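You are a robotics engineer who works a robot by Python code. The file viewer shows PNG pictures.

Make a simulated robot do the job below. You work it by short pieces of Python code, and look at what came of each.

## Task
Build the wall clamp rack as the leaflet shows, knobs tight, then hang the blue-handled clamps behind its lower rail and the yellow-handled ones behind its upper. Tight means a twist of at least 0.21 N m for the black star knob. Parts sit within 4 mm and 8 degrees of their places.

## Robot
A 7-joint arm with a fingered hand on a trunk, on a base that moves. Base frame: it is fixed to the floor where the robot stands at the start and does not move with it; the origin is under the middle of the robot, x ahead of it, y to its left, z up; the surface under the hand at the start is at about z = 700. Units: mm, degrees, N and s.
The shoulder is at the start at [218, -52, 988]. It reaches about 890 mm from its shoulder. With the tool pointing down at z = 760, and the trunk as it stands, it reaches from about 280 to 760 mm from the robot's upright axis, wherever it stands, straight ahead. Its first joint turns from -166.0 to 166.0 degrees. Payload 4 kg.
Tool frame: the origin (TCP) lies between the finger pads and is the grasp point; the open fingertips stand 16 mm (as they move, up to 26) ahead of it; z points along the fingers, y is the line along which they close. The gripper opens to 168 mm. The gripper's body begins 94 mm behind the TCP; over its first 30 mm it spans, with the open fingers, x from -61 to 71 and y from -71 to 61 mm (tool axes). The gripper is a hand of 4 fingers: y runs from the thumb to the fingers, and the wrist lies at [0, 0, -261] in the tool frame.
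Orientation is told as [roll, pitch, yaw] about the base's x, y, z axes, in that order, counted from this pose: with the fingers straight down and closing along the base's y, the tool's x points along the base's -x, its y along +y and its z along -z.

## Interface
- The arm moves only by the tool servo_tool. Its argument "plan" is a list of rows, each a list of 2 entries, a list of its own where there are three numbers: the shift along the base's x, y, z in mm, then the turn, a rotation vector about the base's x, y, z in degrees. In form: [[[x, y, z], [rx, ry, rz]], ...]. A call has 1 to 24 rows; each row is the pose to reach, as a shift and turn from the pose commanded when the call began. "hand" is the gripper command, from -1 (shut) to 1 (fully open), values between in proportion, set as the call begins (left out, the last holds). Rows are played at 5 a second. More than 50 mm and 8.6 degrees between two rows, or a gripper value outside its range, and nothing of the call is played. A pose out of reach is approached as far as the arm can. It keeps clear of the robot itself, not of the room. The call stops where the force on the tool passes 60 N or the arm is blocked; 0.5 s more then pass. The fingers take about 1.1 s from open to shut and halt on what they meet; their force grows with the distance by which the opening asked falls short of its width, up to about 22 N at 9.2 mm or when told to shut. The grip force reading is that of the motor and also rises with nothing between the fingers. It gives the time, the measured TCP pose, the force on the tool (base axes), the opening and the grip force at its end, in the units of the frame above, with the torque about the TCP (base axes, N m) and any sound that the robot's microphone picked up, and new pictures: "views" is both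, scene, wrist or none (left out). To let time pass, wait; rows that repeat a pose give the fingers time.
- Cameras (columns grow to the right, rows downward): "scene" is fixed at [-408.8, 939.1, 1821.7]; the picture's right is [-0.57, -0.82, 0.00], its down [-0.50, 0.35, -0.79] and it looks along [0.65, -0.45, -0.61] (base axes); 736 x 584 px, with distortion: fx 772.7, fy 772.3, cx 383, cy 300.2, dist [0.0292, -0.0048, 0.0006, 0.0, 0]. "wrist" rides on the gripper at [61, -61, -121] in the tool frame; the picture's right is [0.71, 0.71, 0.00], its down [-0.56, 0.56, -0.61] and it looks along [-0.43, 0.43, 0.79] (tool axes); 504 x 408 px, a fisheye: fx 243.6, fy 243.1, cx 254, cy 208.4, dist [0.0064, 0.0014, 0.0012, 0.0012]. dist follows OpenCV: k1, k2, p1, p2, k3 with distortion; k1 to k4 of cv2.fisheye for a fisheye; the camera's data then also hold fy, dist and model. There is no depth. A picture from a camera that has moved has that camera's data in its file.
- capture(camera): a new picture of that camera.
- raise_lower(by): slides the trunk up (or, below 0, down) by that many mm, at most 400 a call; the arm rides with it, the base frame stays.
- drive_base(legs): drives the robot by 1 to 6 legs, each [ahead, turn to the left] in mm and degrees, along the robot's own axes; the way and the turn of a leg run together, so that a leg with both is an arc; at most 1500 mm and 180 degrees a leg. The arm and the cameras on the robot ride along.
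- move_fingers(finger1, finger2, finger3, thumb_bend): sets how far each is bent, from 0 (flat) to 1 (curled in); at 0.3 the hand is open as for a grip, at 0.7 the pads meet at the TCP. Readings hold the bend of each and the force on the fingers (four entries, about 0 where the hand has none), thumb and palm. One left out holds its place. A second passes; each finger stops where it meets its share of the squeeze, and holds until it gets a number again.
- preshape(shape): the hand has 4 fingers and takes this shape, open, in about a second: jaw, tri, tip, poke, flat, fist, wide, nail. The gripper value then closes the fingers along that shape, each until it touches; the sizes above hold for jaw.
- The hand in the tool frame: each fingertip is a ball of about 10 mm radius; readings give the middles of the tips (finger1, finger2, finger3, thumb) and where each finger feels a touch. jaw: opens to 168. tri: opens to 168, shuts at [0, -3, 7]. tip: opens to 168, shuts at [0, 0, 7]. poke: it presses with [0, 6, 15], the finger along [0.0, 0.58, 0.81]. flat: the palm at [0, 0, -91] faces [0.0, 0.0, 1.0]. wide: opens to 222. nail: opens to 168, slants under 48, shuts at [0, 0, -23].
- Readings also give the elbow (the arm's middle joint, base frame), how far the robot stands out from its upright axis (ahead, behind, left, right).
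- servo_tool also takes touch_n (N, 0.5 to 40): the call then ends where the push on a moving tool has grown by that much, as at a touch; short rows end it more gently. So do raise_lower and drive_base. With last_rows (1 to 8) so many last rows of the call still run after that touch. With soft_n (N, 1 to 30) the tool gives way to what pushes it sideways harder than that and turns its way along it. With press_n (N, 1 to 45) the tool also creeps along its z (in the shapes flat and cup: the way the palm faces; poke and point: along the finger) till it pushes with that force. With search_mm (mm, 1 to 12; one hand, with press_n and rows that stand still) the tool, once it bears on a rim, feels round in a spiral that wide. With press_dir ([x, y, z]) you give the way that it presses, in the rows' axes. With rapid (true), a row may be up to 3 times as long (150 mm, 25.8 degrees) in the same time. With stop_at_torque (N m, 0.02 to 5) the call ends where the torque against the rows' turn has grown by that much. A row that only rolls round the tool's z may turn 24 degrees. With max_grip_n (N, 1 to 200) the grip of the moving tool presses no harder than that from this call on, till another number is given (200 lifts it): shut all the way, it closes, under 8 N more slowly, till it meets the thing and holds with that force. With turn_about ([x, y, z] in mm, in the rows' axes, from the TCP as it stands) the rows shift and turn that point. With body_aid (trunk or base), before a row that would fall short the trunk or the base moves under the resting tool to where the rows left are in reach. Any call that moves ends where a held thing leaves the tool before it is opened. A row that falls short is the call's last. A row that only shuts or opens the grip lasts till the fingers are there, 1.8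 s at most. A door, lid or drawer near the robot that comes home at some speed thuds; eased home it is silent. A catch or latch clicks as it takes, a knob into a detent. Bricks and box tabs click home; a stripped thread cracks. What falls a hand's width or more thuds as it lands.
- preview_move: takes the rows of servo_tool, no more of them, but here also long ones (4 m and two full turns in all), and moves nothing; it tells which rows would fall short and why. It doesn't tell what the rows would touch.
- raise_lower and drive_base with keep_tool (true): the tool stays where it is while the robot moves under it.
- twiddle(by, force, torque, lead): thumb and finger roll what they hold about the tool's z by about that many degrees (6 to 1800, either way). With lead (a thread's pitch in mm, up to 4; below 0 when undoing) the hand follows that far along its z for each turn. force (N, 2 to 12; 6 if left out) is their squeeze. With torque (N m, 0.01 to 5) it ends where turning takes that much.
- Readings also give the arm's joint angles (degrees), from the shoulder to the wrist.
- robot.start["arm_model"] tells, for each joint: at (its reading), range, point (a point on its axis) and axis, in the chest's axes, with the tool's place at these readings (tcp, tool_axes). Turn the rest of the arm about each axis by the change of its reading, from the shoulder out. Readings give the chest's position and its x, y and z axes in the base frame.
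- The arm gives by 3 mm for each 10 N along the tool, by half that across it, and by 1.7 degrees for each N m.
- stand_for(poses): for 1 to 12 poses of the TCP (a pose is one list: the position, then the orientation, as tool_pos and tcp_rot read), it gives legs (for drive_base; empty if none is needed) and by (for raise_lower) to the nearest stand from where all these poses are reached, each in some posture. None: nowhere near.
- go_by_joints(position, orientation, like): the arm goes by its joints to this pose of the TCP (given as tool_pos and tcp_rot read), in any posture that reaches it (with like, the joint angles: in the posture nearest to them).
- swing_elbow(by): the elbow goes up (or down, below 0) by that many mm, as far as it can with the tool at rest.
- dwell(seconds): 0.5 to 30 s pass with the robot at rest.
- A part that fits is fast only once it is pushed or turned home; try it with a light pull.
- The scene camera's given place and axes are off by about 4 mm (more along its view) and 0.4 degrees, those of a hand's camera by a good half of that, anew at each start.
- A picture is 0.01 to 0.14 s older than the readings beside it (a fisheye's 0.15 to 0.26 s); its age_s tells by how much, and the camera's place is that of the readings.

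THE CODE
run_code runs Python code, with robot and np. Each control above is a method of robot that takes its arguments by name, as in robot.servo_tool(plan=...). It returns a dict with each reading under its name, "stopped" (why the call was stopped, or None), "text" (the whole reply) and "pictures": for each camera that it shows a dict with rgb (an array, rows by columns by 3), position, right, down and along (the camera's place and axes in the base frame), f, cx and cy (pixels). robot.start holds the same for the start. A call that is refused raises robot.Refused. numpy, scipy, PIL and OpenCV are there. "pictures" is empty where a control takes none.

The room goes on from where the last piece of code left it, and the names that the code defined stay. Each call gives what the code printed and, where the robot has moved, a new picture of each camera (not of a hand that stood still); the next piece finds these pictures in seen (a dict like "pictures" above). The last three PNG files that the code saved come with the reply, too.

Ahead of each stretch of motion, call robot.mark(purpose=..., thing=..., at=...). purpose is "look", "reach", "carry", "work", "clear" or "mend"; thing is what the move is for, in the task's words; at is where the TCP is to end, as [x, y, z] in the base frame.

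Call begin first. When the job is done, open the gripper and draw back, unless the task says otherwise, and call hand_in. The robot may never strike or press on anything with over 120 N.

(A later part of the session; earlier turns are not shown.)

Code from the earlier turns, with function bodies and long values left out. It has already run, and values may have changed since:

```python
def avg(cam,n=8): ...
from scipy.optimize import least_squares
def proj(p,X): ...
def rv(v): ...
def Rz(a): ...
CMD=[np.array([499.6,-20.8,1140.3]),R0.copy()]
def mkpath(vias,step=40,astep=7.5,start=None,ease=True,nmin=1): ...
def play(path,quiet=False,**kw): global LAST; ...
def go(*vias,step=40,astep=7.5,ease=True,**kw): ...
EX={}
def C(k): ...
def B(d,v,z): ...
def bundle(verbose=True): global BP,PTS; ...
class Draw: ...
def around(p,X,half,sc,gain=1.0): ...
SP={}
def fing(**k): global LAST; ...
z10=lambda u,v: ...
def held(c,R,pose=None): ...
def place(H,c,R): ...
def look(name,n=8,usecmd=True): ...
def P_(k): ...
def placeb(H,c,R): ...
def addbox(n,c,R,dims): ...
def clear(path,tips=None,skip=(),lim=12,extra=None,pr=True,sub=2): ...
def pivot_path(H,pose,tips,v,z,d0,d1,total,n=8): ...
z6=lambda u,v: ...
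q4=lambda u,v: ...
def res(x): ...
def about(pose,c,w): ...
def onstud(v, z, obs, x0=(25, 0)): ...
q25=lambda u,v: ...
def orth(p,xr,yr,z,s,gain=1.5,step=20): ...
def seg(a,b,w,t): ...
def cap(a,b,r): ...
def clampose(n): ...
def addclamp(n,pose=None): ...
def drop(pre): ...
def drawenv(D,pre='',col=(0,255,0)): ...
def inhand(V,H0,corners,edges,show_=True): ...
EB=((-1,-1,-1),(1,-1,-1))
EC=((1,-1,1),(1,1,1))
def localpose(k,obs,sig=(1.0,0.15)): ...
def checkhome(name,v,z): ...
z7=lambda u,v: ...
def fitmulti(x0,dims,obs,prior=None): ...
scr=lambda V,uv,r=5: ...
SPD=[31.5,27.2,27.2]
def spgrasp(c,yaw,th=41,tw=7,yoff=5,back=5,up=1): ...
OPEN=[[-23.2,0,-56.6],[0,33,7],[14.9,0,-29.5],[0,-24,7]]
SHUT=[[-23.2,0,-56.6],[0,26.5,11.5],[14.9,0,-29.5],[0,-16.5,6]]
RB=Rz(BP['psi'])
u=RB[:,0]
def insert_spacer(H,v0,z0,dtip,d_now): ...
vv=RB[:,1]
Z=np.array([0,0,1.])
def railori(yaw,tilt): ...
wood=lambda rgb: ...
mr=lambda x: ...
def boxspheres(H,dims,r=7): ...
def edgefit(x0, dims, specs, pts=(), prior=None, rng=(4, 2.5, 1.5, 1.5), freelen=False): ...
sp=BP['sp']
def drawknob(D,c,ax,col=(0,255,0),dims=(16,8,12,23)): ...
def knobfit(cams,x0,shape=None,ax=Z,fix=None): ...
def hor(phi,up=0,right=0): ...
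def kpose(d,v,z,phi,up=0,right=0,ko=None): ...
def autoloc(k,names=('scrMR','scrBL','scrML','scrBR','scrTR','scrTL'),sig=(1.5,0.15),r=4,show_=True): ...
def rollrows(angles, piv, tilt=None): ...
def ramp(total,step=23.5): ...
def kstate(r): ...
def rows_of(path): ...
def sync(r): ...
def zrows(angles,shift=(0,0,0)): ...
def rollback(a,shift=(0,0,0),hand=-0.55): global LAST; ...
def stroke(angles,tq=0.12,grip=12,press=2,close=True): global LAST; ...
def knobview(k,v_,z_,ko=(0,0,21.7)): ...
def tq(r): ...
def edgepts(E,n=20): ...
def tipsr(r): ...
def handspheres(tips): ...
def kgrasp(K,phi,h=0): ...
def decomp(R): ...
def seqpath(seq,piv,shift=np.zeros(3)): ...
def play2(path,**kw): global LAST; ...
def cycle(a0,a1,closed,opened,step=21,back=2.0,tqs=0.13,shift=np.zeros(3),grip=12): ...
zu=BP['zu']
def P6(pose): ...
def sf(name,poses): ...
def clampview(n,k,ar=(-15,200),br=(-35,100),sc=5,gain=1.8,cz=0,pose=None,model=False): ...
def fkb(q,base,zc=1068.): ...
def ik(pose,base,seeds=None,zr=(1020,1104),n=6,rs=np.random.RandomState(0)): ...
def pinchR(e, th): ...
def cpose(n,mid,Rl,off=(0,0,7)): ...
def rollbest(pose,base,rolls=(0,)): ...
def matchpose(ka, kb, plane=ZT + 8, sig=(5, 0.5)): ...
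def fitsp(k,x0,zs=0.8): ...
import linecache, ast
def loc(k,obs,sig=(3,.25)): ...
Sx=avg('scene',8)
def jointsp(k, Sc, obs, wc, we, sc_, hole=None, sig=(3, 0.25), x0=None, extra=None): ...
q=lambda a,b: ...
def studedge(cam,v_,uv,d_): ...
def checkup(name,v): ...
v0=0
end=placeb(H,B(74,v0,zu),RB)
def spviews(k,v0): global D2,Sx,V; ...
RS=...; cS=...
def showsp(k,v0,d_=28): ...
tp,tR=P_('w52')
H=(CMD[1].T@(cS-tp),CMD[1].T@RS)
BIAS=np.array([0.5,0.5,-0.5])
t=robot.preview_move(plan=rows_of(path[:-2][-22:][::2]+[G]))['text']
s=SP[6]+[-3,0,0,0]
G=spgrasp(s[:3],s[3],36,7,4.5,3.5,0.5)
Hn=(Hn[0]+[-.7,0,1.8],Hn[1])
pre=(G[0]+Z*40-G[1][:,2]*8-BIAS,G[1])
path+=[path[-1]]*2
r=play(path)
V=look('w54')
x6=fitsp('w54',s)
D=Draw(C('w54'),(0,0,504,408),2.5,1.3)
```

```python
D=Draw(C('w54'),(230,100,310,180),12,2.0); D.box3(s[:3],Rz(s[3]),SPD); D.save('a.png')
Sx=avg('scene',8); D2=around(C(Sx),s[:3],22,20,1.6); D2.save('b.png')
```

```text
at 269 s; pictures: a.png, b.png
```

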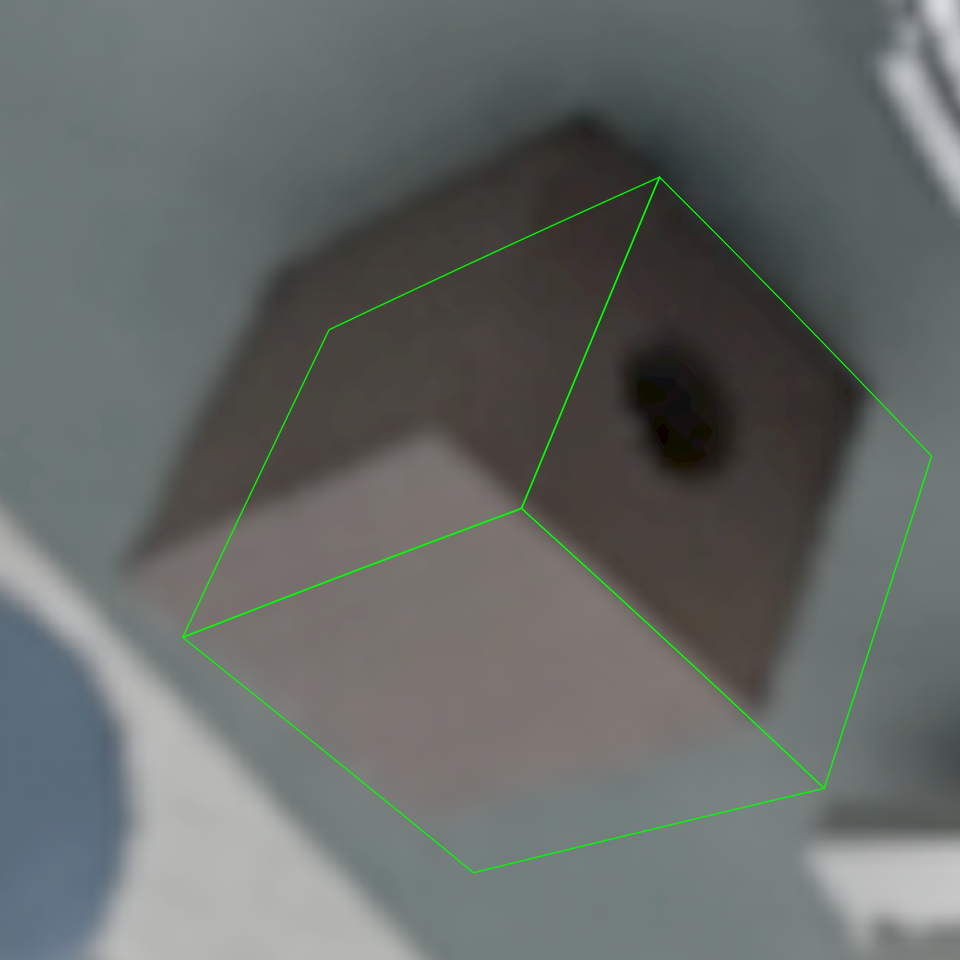

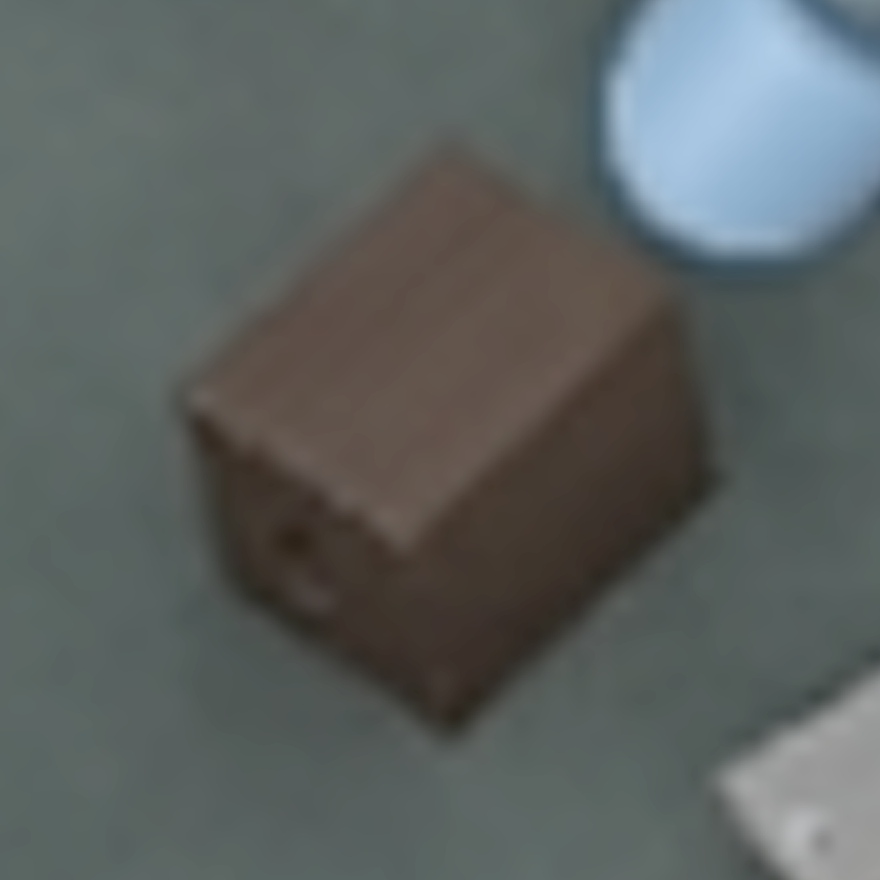

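```python
w12=lambda a,b:np.array([230+a/12,100+b/12]); c=C('w54'); h=np.array(SPD)/2
pk={(-1,-1,-1):(588,106),(1,-1,-1):(278,268),(1,-1,1):(118,577),(-1,-1,1):(435,424),(-1,1,1):(766,722),(-1,1,-1):(874,385),(1,1,1):(425,820)}
so=least_squares(lambda x:np.r_[np.concatenate([(proj(c,x[:3]+Rz(x[3])@(h*k))[0]-w12(*uv))/.4 for k,uv in pk.items()]),(x[2]-716.2)/1.0],s); x6=so.x; print(x6,so.fun.round(1))
G=spgrasp(x6[:3],x6[3],36,7,4.5,3,0.3); clear([G],OPEN,skip=('S6',))
dlt=V['pose'][0]-CMD[0]; print(dlt); Gc=(G[0]-BIAS-dlt,G[1])
r=go((Gc[0]+Z*14-Gc[1][:,2]*3,Gc[1]),Gc,step=22)
r=fing(finger2=0.7,thumb_bend=0.669); print(r.get('touch'))
H=held(x6[:3],Rz(x6[3]),G); H=(H[0]+[-.5,0,1.2],H[1]); print(H[0])
assert min(r['finger forces'][1],r['finger forces'][4])>0.7
drop('S6'); v0=sp; BIAS=RB@np.array([0.7,1.2,-2])
end=placeb(H,B(85,v0,zu),RB)
robot.mark(purpose='carry',thing='spacer to the upper left stud',at=end[0].tolist())
path=mkpath([(CMD[0]+[-5,-4,45],CMD[1]),placeb(H,B(275,430,890),Rz(88)),placeb(H,B(165,200,1080),Rz(35)),placeb(H,B(108,108,zu),Rz(11)),end],step=46,astep=8); path=[(CMD[0]+[0,0,.5],CMD[1]),(CMD[0]+[0,0,5],CMD[1])]+path+[path[-1]]*2; clear(path[3:],SHUT,extra=boxspheres(H,SPD)); print(len(path))
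t=robot.preview_move(plan=rows_of(path[:24]))['text']; print(t[:100])
if t.startswith('every'):
    r=play(path); print(r.get('touch')); spviews('w55',v0)
```

```text
[459.53 738.19 715.96 111.36] [-0.2 -0.9 -1.6  1.1  0.   0.5  1.2  1.3 -0.3 -1.3  0.8 -0.2 -0.3 -0.5 -0.2]
clear {'table': (2.8, 'f4t', 0), 'leaf': (1.3, 'cam', 0), 'B6fj': (7.5, 'f1k', 0), 'B6fj2': (7.9, 'f1k', 0), 'B6col': (9.7, 'f1k', 0)}
[1.25 0.09 0.8 ]
clock=270.4; stopped=None; tool_pos=[465.8, 732.2, 722.5]; tcp_rot=[7.0, -36.1, 111.1]; contact_force=[0.1, -0.3, 0.3]; wrist_torque=[0.0, -0.02, 0.0]; grip_width=55.2; gripper_force=0.0; bend=[1.0, 0.58, 0.88, 0.63]; finger forces=[0.0, 0.0, 0.0, 0.0, 0.1, 0.1]; fingertips=[[-22.8, 0.6, -55.3], [0.2, 35.4, 6.8], [15.8, -0.5, -26.8], [-0.4, -23.9, 7.1]]; joint angles=[-24.1, -34.5, 81.3, 47.5, -37.5, 27.5, -120.0]
  err [ 0.05 -0.19  0.  ] [ 0.09  0.04 -0.26]
clock=271.7; stopped=None; contact_force=[0.1, 0.4, 0.0]; grip_width=53.6; bend=[1.0, 0.61, 0.88, 0.66]; finger forces=[0.0, 0.8, 0.0, 0.0, 0.5, 0.0]; fingertips=[[-22.8, 0.6, -55.3], [0.3, 26.4, 9.7], [15.8, -0.5, -26.8], [0.1, -18.0, 7.2]]
[None, [0.3, 18.5, 8.8], None, [-0.2, -10.2, 7.9]]
[-2.75  4.26 11.89]
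Traceback (most recent call last):
  File "code150", line 9, in <module>
    assert min(r['finger forces'][1],r['finger forces'][4])>0.7
           ^^^^^^^^^^^^^^^^^^^^^^^^^^^^^^^^^^^^^^^^^^^^^^^^^^^^
AssertionError
at 272 s; pictures: scene, wrist
```

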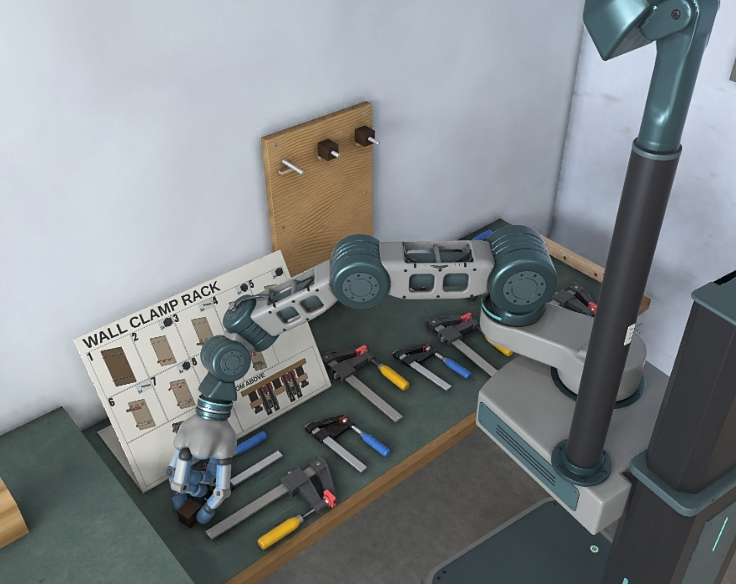

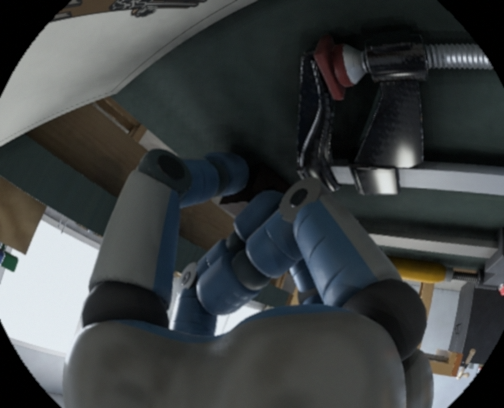

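```python
drop('S6'); v0=sp; BIAS=RB@np.array([0.7,1.2,-2])
end=placeb(H,B(85,v0,zu),RB)
robot.mark(purpose='carry',thing='spacer to the upper left stud',at=end[0].tolist())
path=mkpath([(CMD[0]+[-5,-4,45],CMD[1]),placeb(H,B(275,430,890),Rz(88)),placeb(H,B(165,200,1080),Rz(35)),placeb(H,B(108,108,zu),Rz(11)),end],step=47,astep=8.3); path=[(CMD[0].copy(),CMD[1])]*2+[(CMD[0]+[0,0,4],CMD[1])]+path+[path[-1]]*2; clear(path[4:],SHUT,extra=boxspheres(H,SPD)); print(len(path))
t=robot.preview_move(plan=rows_of(path[:24]))['text']; print(t[:100])
if t.startswith('every'):
    r=play(path); print(r.get('touch')); spviews('w55',v0)
```

```text
clear {'studUL': (9.1, 'held', 17)}
22
every row is in reach
fingertips at the last pose, as now bent (base frame): [[703.0, 304.0, 1183.0]
clock=276.9; stopped=None; tool_pos=[715.7, 312.7, 1126.5]; tcp_rot=[7.0, -36.2, 6.5]; contact_force=[0.9, 0.3, -0.2]; wrist_torque=[0.0, 0.0, -0.01]; grip_width=53.6; gripper_force=1.1; bend=[1.0, 0.61, 0.88, 0.66]; finger forces=[0.0, 1.6, 0.0, 0.0, 1.6, 0.0]; fingertips=[[-22.8, 0.6, -55.3], [-0.3, 26.8, 11.4], [15.8, -0.5, -26.8], [0.4, -16.3, 7.1]]; joint angles=[18.1, -69.9, 2.0, 94.5, 29.5, 47.7, -75.3]
  err [-0.32  0.69  0.93] [ 0.02 -0.2  -0.02]
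[None, [-0.3, 18.8, 9.7], None, [-0.3, -8.7, 7.7]]
at 277 s; pictures: scene, wrist, a.png, b.png, c.png
```

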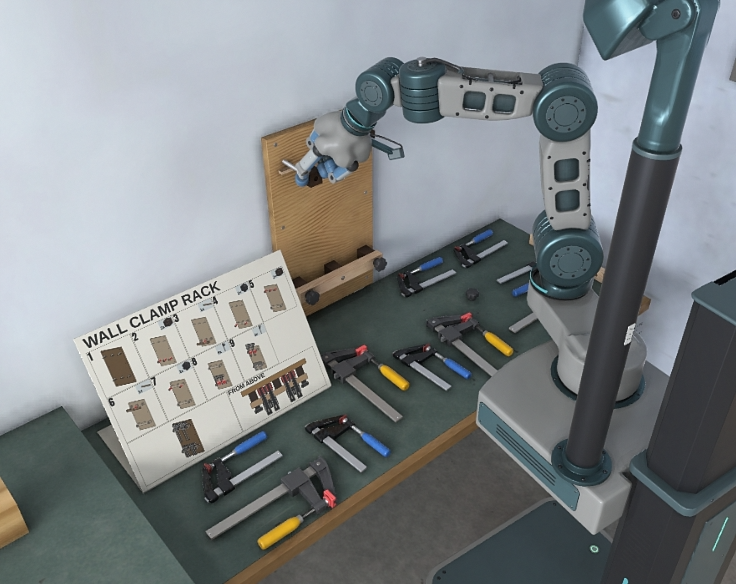

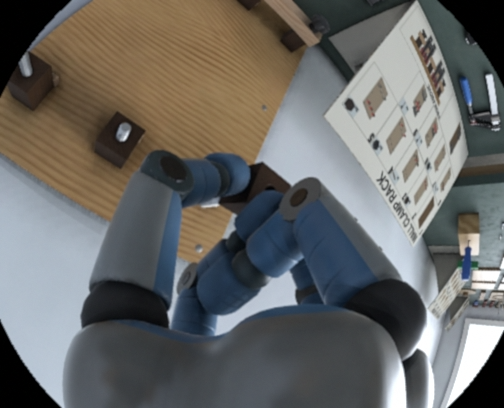

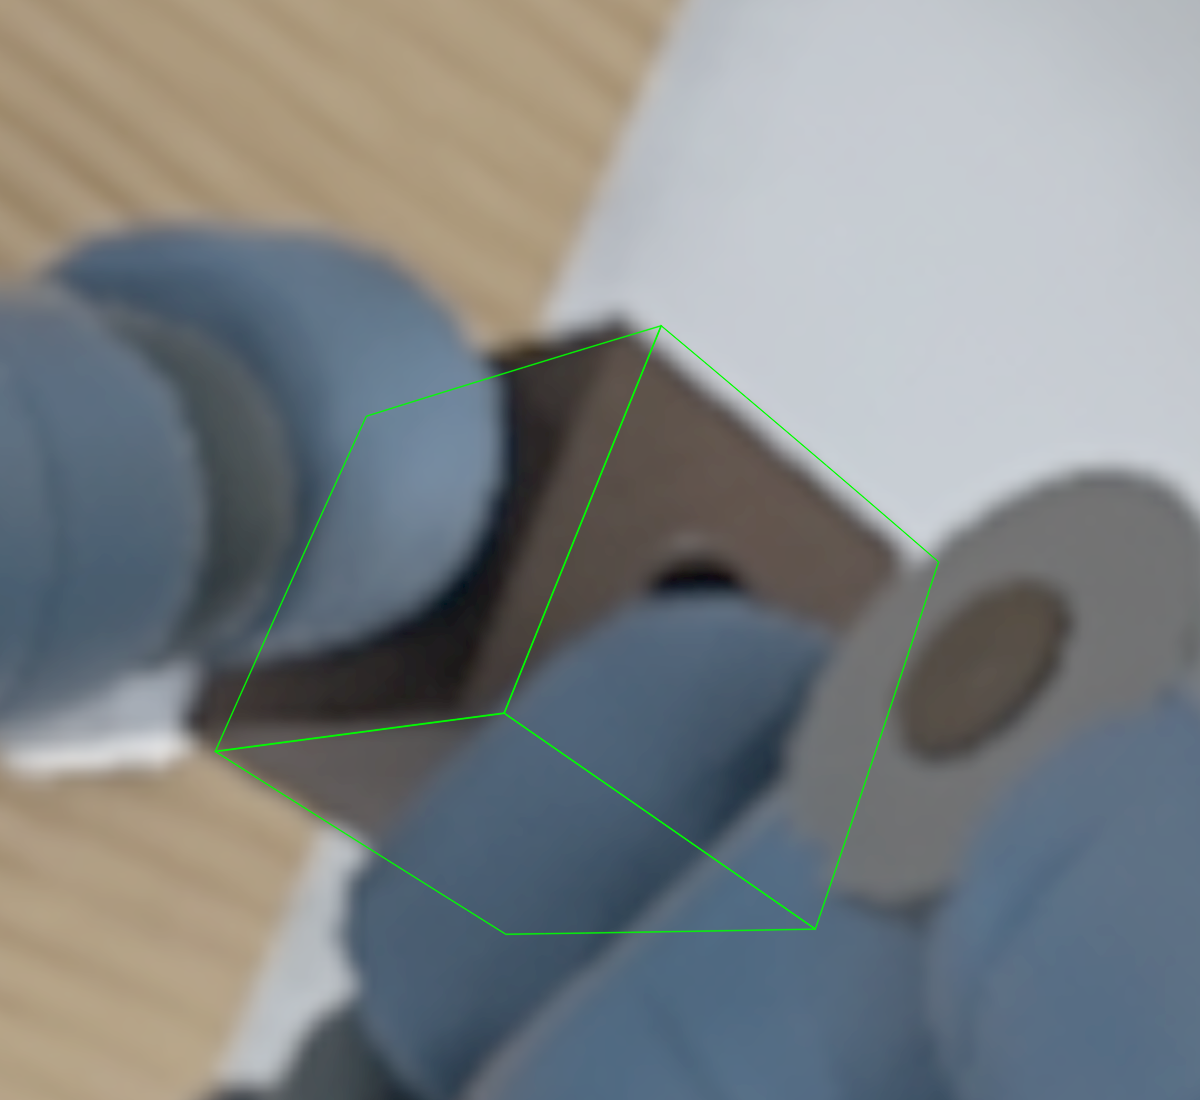

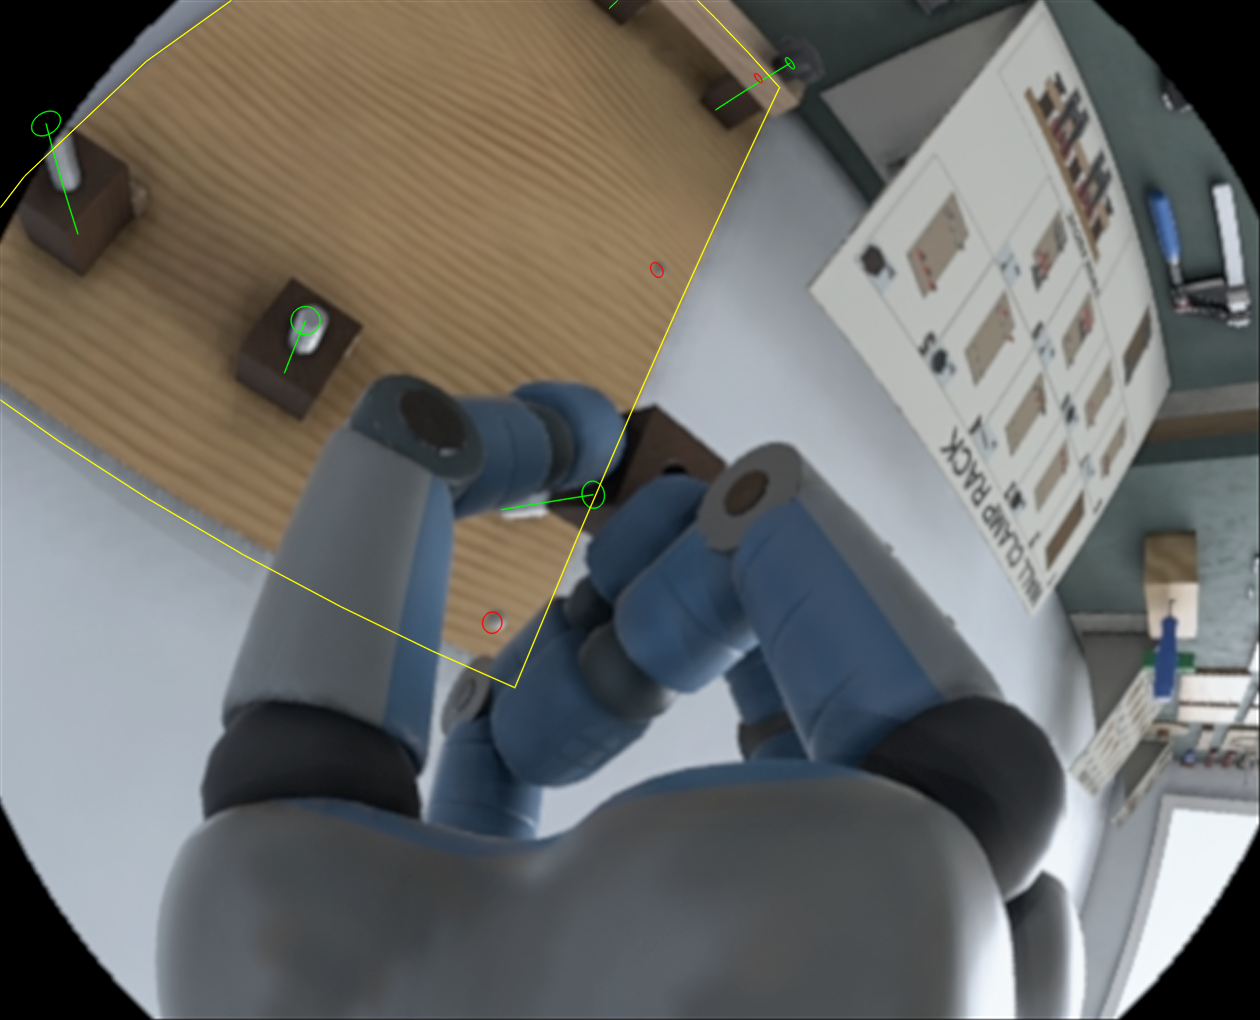

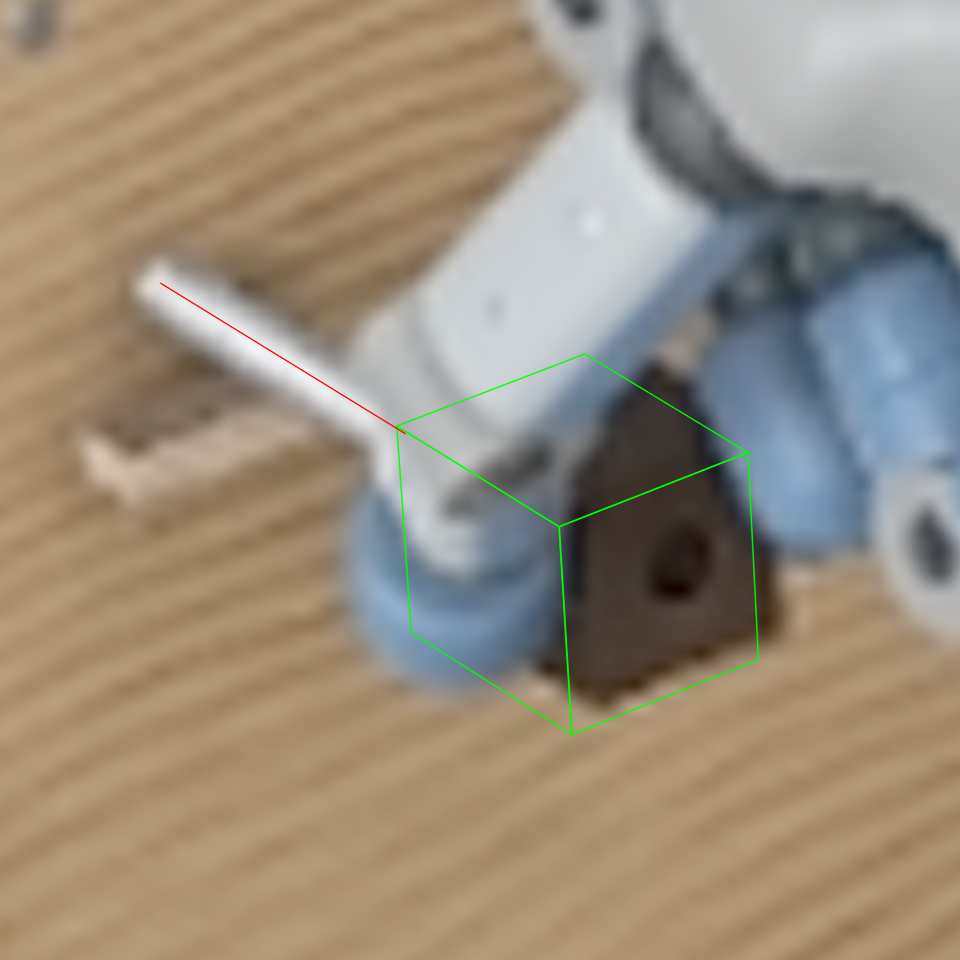

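```python
tp,tR=P_('w55')
obs={'scrML':scr(V,(659/2.5,268/2.5),3),'scrTL':scr(V,(496/2.5,621/2.5),4),'tUM':(312/2.5,320/2.5)}; print(obs)
cS,RS=jointsp('w55',Sx,obs,{(-1,-1,-1):z10(620,312),(-1,-1,1):z10(456,718),(1,-1,1):z10(184,726),(-1,1,-1):z10(902,553)},[(k,z10(*v_)) for k,v_ in[(EB,(510,342)),(EC,(360,832))]],
  {(-1,1,-1):q(600,710),(-1,-1,-1):q(785,628),(-1,0,0):q(682,560)},x0=(tp+tR@H[0],rv(vv*2)@tR@H[1]),extra=lambda cam:studedge(cam,v0,z10(90,772),16))
showsp('w55',v0,16); D=Draw(C('w55'),(80,90,160,180),8,1.3); D.ring(B(50.6,0,zu),u,4,(255,0,0)); D.ring(B(32,0,zu),u,4,(255,0,0)); D.box3(B(16,0,zu-.8),RB,SPD); D.save('g.png')
```

```text
{'scrML': array([263.92, 107.49]), 'scrTL': array([198.54, 248.08]), 'tUM': (124.8, 128.0)}
res [-0.3  0.6  0.3  0.4  0.3  0.   0.2 -0.2 -0.4  0.4 -0.4  0.1 -0.5  0.4 -0.2  0.6  1.2 -0.8 -0.5 -1.   0.1  1.1 -1.6  0.4 -0.4 -0.3 -0.2  0.   0.2 -0.3  0.7
 -1.1]
real-cmd [ 0.36  0.32 -0.54] spacer [  84.16   91.36 1117.4 ] sd [0.53 0.33 0.36] [-1.5   3.15 -0.64] in hand [-3.57  1.75 12.4 ]
at 277 s; pictures: f.png, g.png
```

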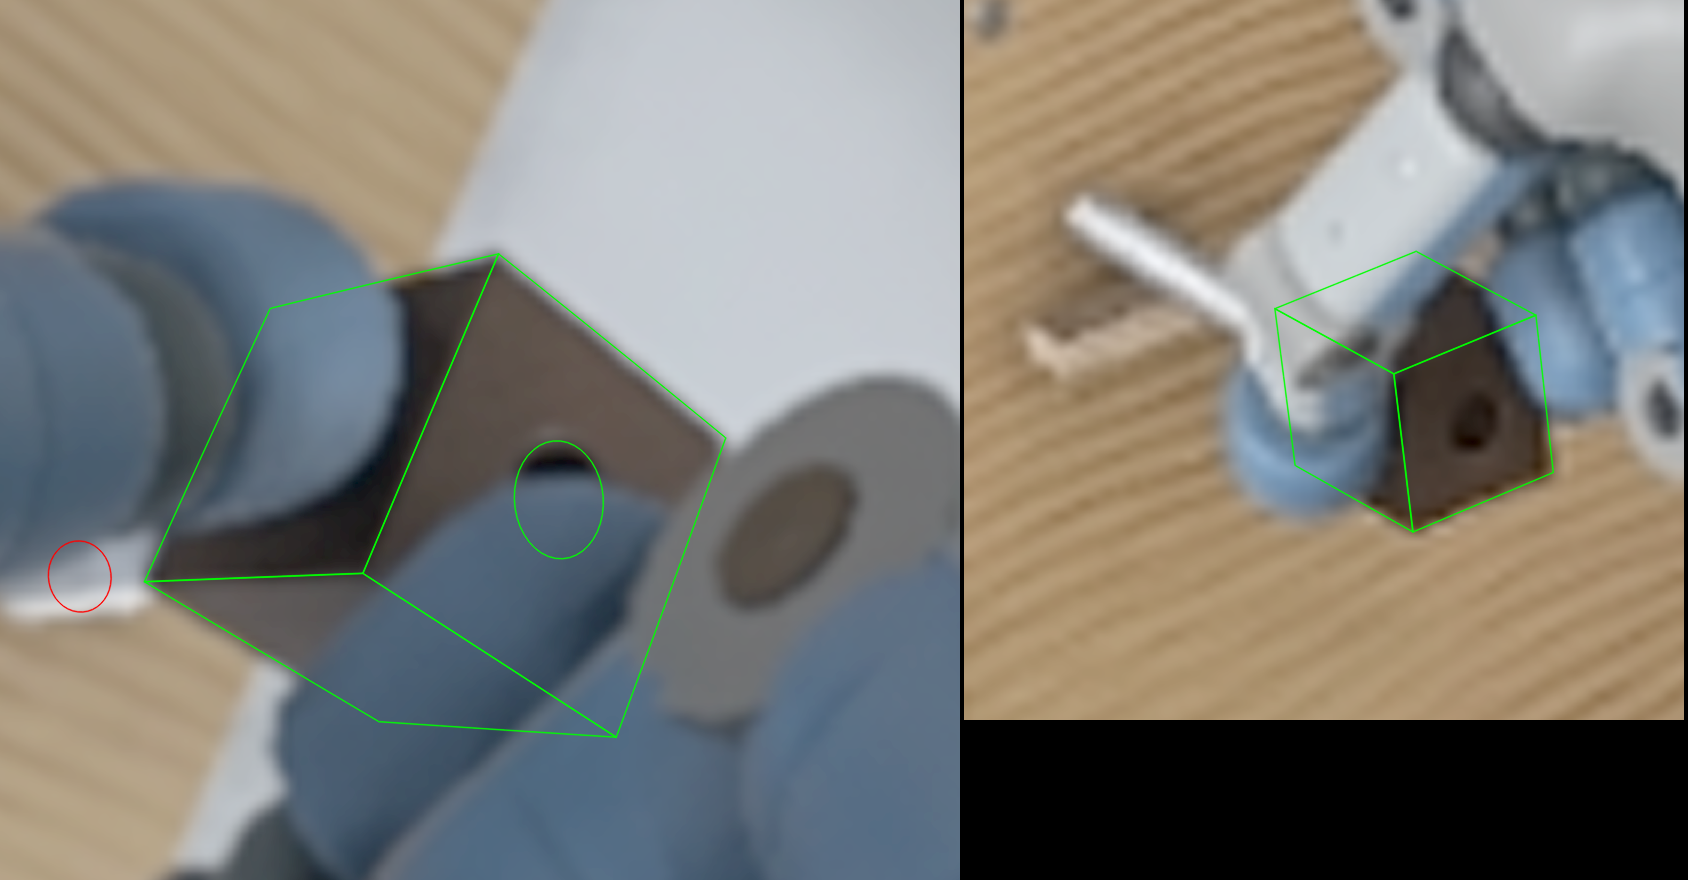

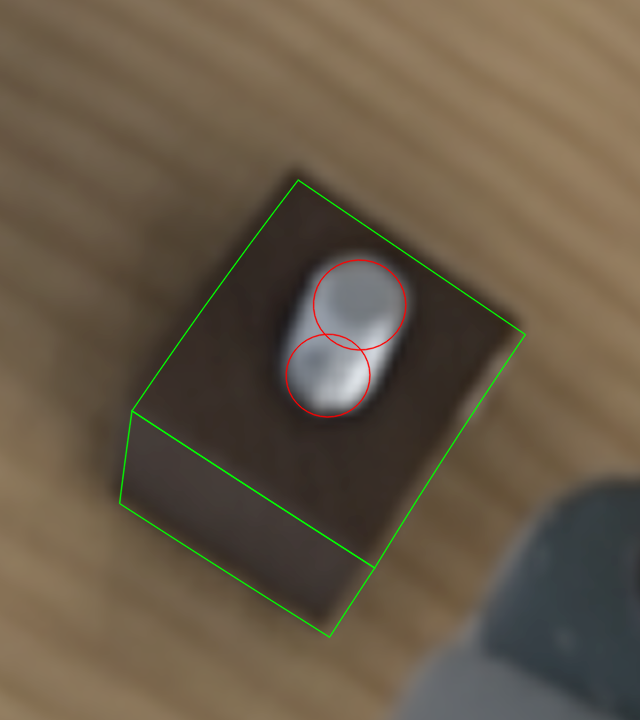

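```python
tp,tR=P_('w55'); BIAS=tp-CMD[0]; H=(CMD[1].T@(cS-tp),CMD[1].T@RS)
path=insert_spacer(H,v0,zu-0.3,BP['lo'],82.5); clear(path[:-2],skip=('stud',)); print(len(path))
robot.mark(purpose='carry',thing='spacer onto the upper left stud',at=path[-3][0].tolist())
r=play(path,touch_n=3); print(r.get('touch')); checkup('w56',v0)
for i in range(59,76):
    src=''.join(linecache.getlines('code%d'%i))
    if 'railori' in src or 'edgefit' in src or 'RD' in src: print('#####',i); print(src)
```

```text
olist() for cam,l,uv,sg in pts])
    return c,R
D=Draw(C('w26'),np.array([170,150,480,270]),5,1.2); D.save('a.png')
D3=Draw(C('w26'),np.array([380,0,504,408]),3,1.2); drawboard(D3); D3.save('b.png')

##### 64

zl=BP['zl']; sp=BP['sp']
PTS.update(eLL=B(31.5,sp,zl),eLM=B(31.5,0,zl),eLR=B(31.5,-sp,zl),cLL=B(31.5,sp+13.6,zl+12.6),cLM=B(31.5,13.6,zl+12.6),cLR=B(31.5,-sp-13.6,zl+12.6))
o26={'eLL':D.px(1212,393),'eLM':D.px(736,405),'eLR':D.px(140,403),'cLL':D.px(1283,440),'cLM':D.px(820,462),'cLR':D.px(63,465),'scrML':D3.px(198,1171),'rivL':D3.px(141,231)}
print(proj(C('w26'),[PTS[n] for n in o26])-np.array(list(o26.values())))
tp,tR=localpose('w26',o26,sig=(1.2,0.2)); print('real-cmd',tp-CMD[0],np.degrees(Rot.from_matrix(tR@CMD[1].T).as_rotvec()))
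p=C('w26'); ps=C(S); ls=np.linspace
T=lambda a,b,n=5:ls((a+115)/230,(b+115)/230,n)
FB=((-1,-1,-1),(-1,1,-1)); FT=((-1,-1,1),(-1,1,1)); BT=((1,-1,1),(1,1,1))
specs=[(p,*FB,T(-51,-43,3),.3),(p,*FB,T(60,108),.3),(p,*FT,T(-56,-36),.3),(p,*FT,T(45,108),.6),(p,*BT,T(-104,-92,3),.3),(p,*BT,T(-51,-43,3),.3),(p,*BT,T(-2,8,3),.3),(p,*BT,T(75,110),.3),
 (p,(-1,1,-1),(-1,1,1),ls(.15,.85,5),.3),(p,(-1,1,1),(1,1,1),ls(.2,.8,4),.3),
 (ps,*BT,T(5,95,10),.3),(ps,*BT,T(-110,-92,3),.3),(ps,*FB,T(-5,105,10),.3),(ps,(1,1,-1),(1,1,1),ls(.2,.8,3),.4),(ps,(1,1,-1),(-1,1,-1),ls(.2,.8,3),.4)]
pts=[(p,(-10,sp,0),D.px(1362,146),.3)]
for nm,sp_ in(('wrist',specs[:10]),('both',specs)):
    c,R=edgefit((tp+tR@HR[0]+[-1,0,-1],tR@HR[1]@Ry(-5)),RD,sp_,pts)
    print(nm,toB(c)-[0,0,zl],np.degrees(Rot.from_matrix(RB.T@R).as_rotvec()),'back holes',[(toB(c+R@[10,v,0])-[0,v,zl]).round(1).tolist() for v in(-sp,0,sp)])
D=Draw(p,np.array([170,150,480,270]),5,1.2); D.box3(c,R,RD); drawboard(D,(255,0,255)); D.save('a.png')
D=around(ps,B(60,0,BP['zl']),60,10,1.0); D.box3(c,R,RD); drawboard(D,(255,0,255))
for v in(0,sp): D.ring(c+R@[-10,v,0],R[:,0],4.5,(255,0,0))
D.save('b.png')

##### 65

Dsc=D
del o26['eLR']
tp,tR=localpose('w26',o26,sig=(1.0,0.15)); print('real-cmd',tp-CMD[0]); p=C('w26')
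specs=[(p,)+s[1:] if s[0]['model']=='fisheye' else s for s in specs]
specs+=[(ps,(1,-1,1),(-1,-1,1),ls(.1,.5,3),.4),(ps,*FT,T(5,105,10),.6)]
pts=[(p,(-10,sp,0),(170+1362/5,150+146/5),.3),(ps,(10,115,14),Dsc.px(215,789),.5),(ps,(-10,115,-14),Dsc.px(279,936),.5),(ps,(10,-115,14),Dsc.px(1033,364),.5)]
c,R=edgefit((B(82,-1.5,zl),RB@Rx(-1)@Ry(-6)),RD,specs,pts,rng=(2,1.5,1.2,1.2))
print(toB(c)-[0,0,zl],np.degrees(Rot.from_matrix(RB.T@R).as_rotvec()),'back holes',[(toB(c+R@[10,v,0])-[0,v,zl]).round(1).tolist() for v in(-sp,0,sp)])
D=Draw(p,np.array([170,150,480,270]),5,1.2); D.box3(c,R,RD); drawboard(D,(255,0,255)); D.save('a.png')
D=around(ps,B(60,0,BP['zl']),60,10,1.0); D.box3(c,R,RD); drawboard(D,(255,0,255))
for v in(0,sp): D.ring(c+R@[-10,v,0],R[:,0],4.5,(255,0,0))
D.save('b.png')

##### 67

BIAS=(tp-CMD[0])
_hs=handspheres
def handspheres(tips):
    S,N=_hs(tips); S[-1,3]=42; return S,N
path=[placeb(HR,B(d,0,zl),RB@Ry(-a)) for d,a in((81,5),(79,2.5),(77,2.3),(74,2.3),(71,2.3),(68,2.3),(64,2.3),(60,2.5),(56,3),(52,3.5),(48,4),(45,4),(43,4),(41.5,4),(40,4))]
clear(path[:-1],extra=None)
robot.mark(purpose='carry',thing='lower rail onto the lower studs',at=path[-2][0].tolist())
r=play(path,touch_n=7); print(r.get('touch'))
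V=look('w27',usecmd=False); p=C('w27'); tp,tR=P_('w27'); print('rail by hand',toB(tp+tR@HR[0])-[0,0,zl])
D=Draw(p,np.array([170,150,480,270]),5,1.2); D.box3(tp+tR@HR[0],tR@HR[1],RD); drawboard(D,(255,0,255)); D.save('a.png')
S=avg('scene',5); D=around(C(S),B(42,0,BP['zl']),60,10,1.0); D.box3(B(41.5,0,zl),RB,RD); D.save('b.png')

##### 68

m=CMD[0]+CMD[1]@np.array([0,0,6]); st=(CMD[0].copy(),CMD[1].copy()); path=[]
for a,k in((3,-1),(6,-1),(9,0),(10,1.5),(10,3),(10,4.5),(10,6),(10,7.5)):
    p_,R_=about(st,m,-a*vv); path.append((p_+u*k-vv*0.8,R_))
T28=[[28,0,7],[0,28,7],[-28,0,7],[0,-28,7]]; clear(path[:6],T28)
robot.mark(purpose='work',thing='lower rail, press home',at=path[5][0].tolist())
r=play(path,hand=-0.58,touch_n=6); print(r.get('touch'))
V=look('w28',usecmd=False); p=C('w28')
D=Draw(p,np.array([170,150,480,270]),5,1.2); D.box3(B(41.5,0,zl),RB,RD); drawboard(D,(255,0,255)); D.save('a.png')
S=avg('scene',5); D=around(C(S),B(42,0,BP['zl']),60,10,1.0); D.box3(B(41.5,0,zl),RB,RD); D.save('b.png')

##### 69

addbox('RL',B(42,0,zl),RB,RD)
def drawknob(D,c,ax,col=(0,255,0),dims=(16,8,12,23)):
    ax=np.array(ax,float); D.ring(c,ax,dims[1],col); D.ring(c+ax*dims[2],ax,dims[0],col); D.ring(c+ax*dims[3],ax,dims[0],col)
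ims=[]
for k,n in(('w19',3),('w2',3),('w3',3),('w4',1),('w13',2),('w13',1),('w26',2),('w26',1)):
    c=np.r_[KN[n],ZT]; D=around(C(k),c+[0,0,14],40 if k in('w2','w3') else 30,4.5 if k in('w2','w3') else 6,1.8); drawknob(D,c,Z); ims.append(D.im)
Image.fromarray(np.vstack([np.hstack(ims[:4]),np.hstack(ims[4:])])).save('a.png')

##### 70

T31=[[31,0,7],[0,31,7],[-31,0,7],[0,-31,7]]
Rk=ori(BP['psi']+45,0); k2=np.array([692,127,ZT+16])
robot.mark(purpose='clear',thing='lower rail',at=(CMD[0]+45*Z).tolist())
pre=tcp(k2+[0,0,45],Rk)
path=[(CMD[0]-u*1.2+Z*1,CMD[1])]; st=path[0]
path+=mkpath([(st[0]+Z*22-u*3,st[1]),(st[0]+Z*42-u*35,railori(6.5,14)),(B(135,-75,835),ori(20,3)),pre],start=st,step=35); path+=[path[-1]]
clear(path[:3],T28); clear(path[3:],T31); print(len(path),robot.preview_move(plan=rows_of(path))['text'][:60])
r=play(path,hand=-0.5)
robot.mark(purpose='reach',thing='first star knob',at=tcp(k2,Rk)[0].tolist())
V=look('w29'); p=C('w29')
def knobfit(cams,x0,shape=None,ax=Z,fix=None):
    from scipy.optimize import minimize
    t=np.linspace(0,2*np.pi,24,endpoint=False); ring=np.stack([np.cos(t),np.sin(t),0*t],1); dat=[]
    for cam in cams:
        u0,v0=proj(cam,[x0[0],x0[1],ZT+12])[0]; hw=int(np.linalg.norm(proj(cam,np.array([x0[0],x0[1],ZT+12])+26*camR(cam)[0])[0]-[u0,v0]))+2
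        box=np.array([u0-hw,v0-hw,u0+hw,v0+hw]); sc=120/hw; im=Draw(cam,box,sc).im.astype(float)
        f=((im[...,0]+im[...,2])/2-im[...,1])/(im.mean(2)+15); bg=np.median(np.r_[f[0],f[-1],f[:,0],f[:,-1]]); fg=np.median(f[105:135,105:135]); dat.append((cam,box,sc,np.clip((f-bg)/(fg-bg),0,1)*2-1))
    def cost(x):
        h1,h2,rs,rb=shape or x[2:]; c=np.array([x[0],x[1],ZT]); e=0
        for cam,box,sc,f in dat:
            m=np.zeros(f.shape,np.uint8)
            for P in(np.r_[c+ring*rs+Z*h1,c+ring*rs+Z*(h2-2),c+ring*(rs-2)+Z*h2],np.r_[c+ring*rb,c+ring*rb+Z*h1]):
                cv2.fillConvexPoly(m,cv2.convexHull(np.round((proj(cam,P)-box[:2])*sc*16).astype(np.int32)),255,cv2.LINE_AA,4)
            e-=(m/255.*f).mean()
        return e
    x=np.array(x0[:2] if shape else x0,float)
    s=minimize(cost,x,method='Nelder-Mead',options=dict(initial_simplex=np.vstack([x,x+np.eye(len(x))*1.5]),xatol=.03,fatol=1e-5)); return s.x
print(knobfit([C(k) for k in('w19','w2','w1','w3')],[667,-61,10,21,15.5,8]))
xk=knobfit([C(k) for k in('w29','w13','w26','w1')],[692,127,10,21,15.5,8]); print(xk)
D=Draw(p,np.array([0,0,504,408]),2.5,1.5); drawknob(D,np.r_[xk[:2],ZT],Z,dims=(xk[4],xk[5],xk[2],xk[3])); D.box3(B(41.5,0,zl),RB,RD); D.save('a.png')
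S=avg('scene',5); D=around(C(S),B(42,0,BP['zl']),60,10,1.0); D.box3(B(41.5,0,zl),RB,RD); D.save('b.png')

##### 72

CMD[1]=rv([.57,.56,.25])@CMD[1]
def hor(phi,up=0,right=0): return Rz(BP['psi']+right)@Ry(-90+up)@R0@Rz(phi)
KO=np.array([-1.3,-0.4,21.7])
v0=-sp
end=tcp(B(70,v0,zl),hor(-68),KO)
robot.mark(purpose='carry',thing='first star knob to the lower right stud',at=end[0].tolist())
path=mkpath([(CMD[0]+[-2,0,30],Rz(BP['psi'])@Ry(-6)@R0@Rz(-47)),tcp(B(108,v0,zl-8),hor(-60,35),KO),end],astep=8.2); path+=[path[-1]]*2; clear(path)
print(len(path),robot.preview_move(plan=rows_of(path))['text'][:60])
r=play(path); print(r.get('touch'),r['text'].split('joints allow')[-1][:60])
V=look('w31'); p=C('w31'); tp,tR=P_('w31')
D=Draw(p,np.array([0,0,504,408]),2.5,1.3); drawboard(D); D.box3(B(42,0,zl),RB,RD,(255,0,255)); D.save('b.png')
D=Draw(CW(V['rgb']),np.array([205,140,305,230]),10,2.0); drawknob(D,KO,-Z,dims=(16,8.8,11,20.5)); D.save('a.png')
at 281 s; pictures: scene, wrist, a.png
```

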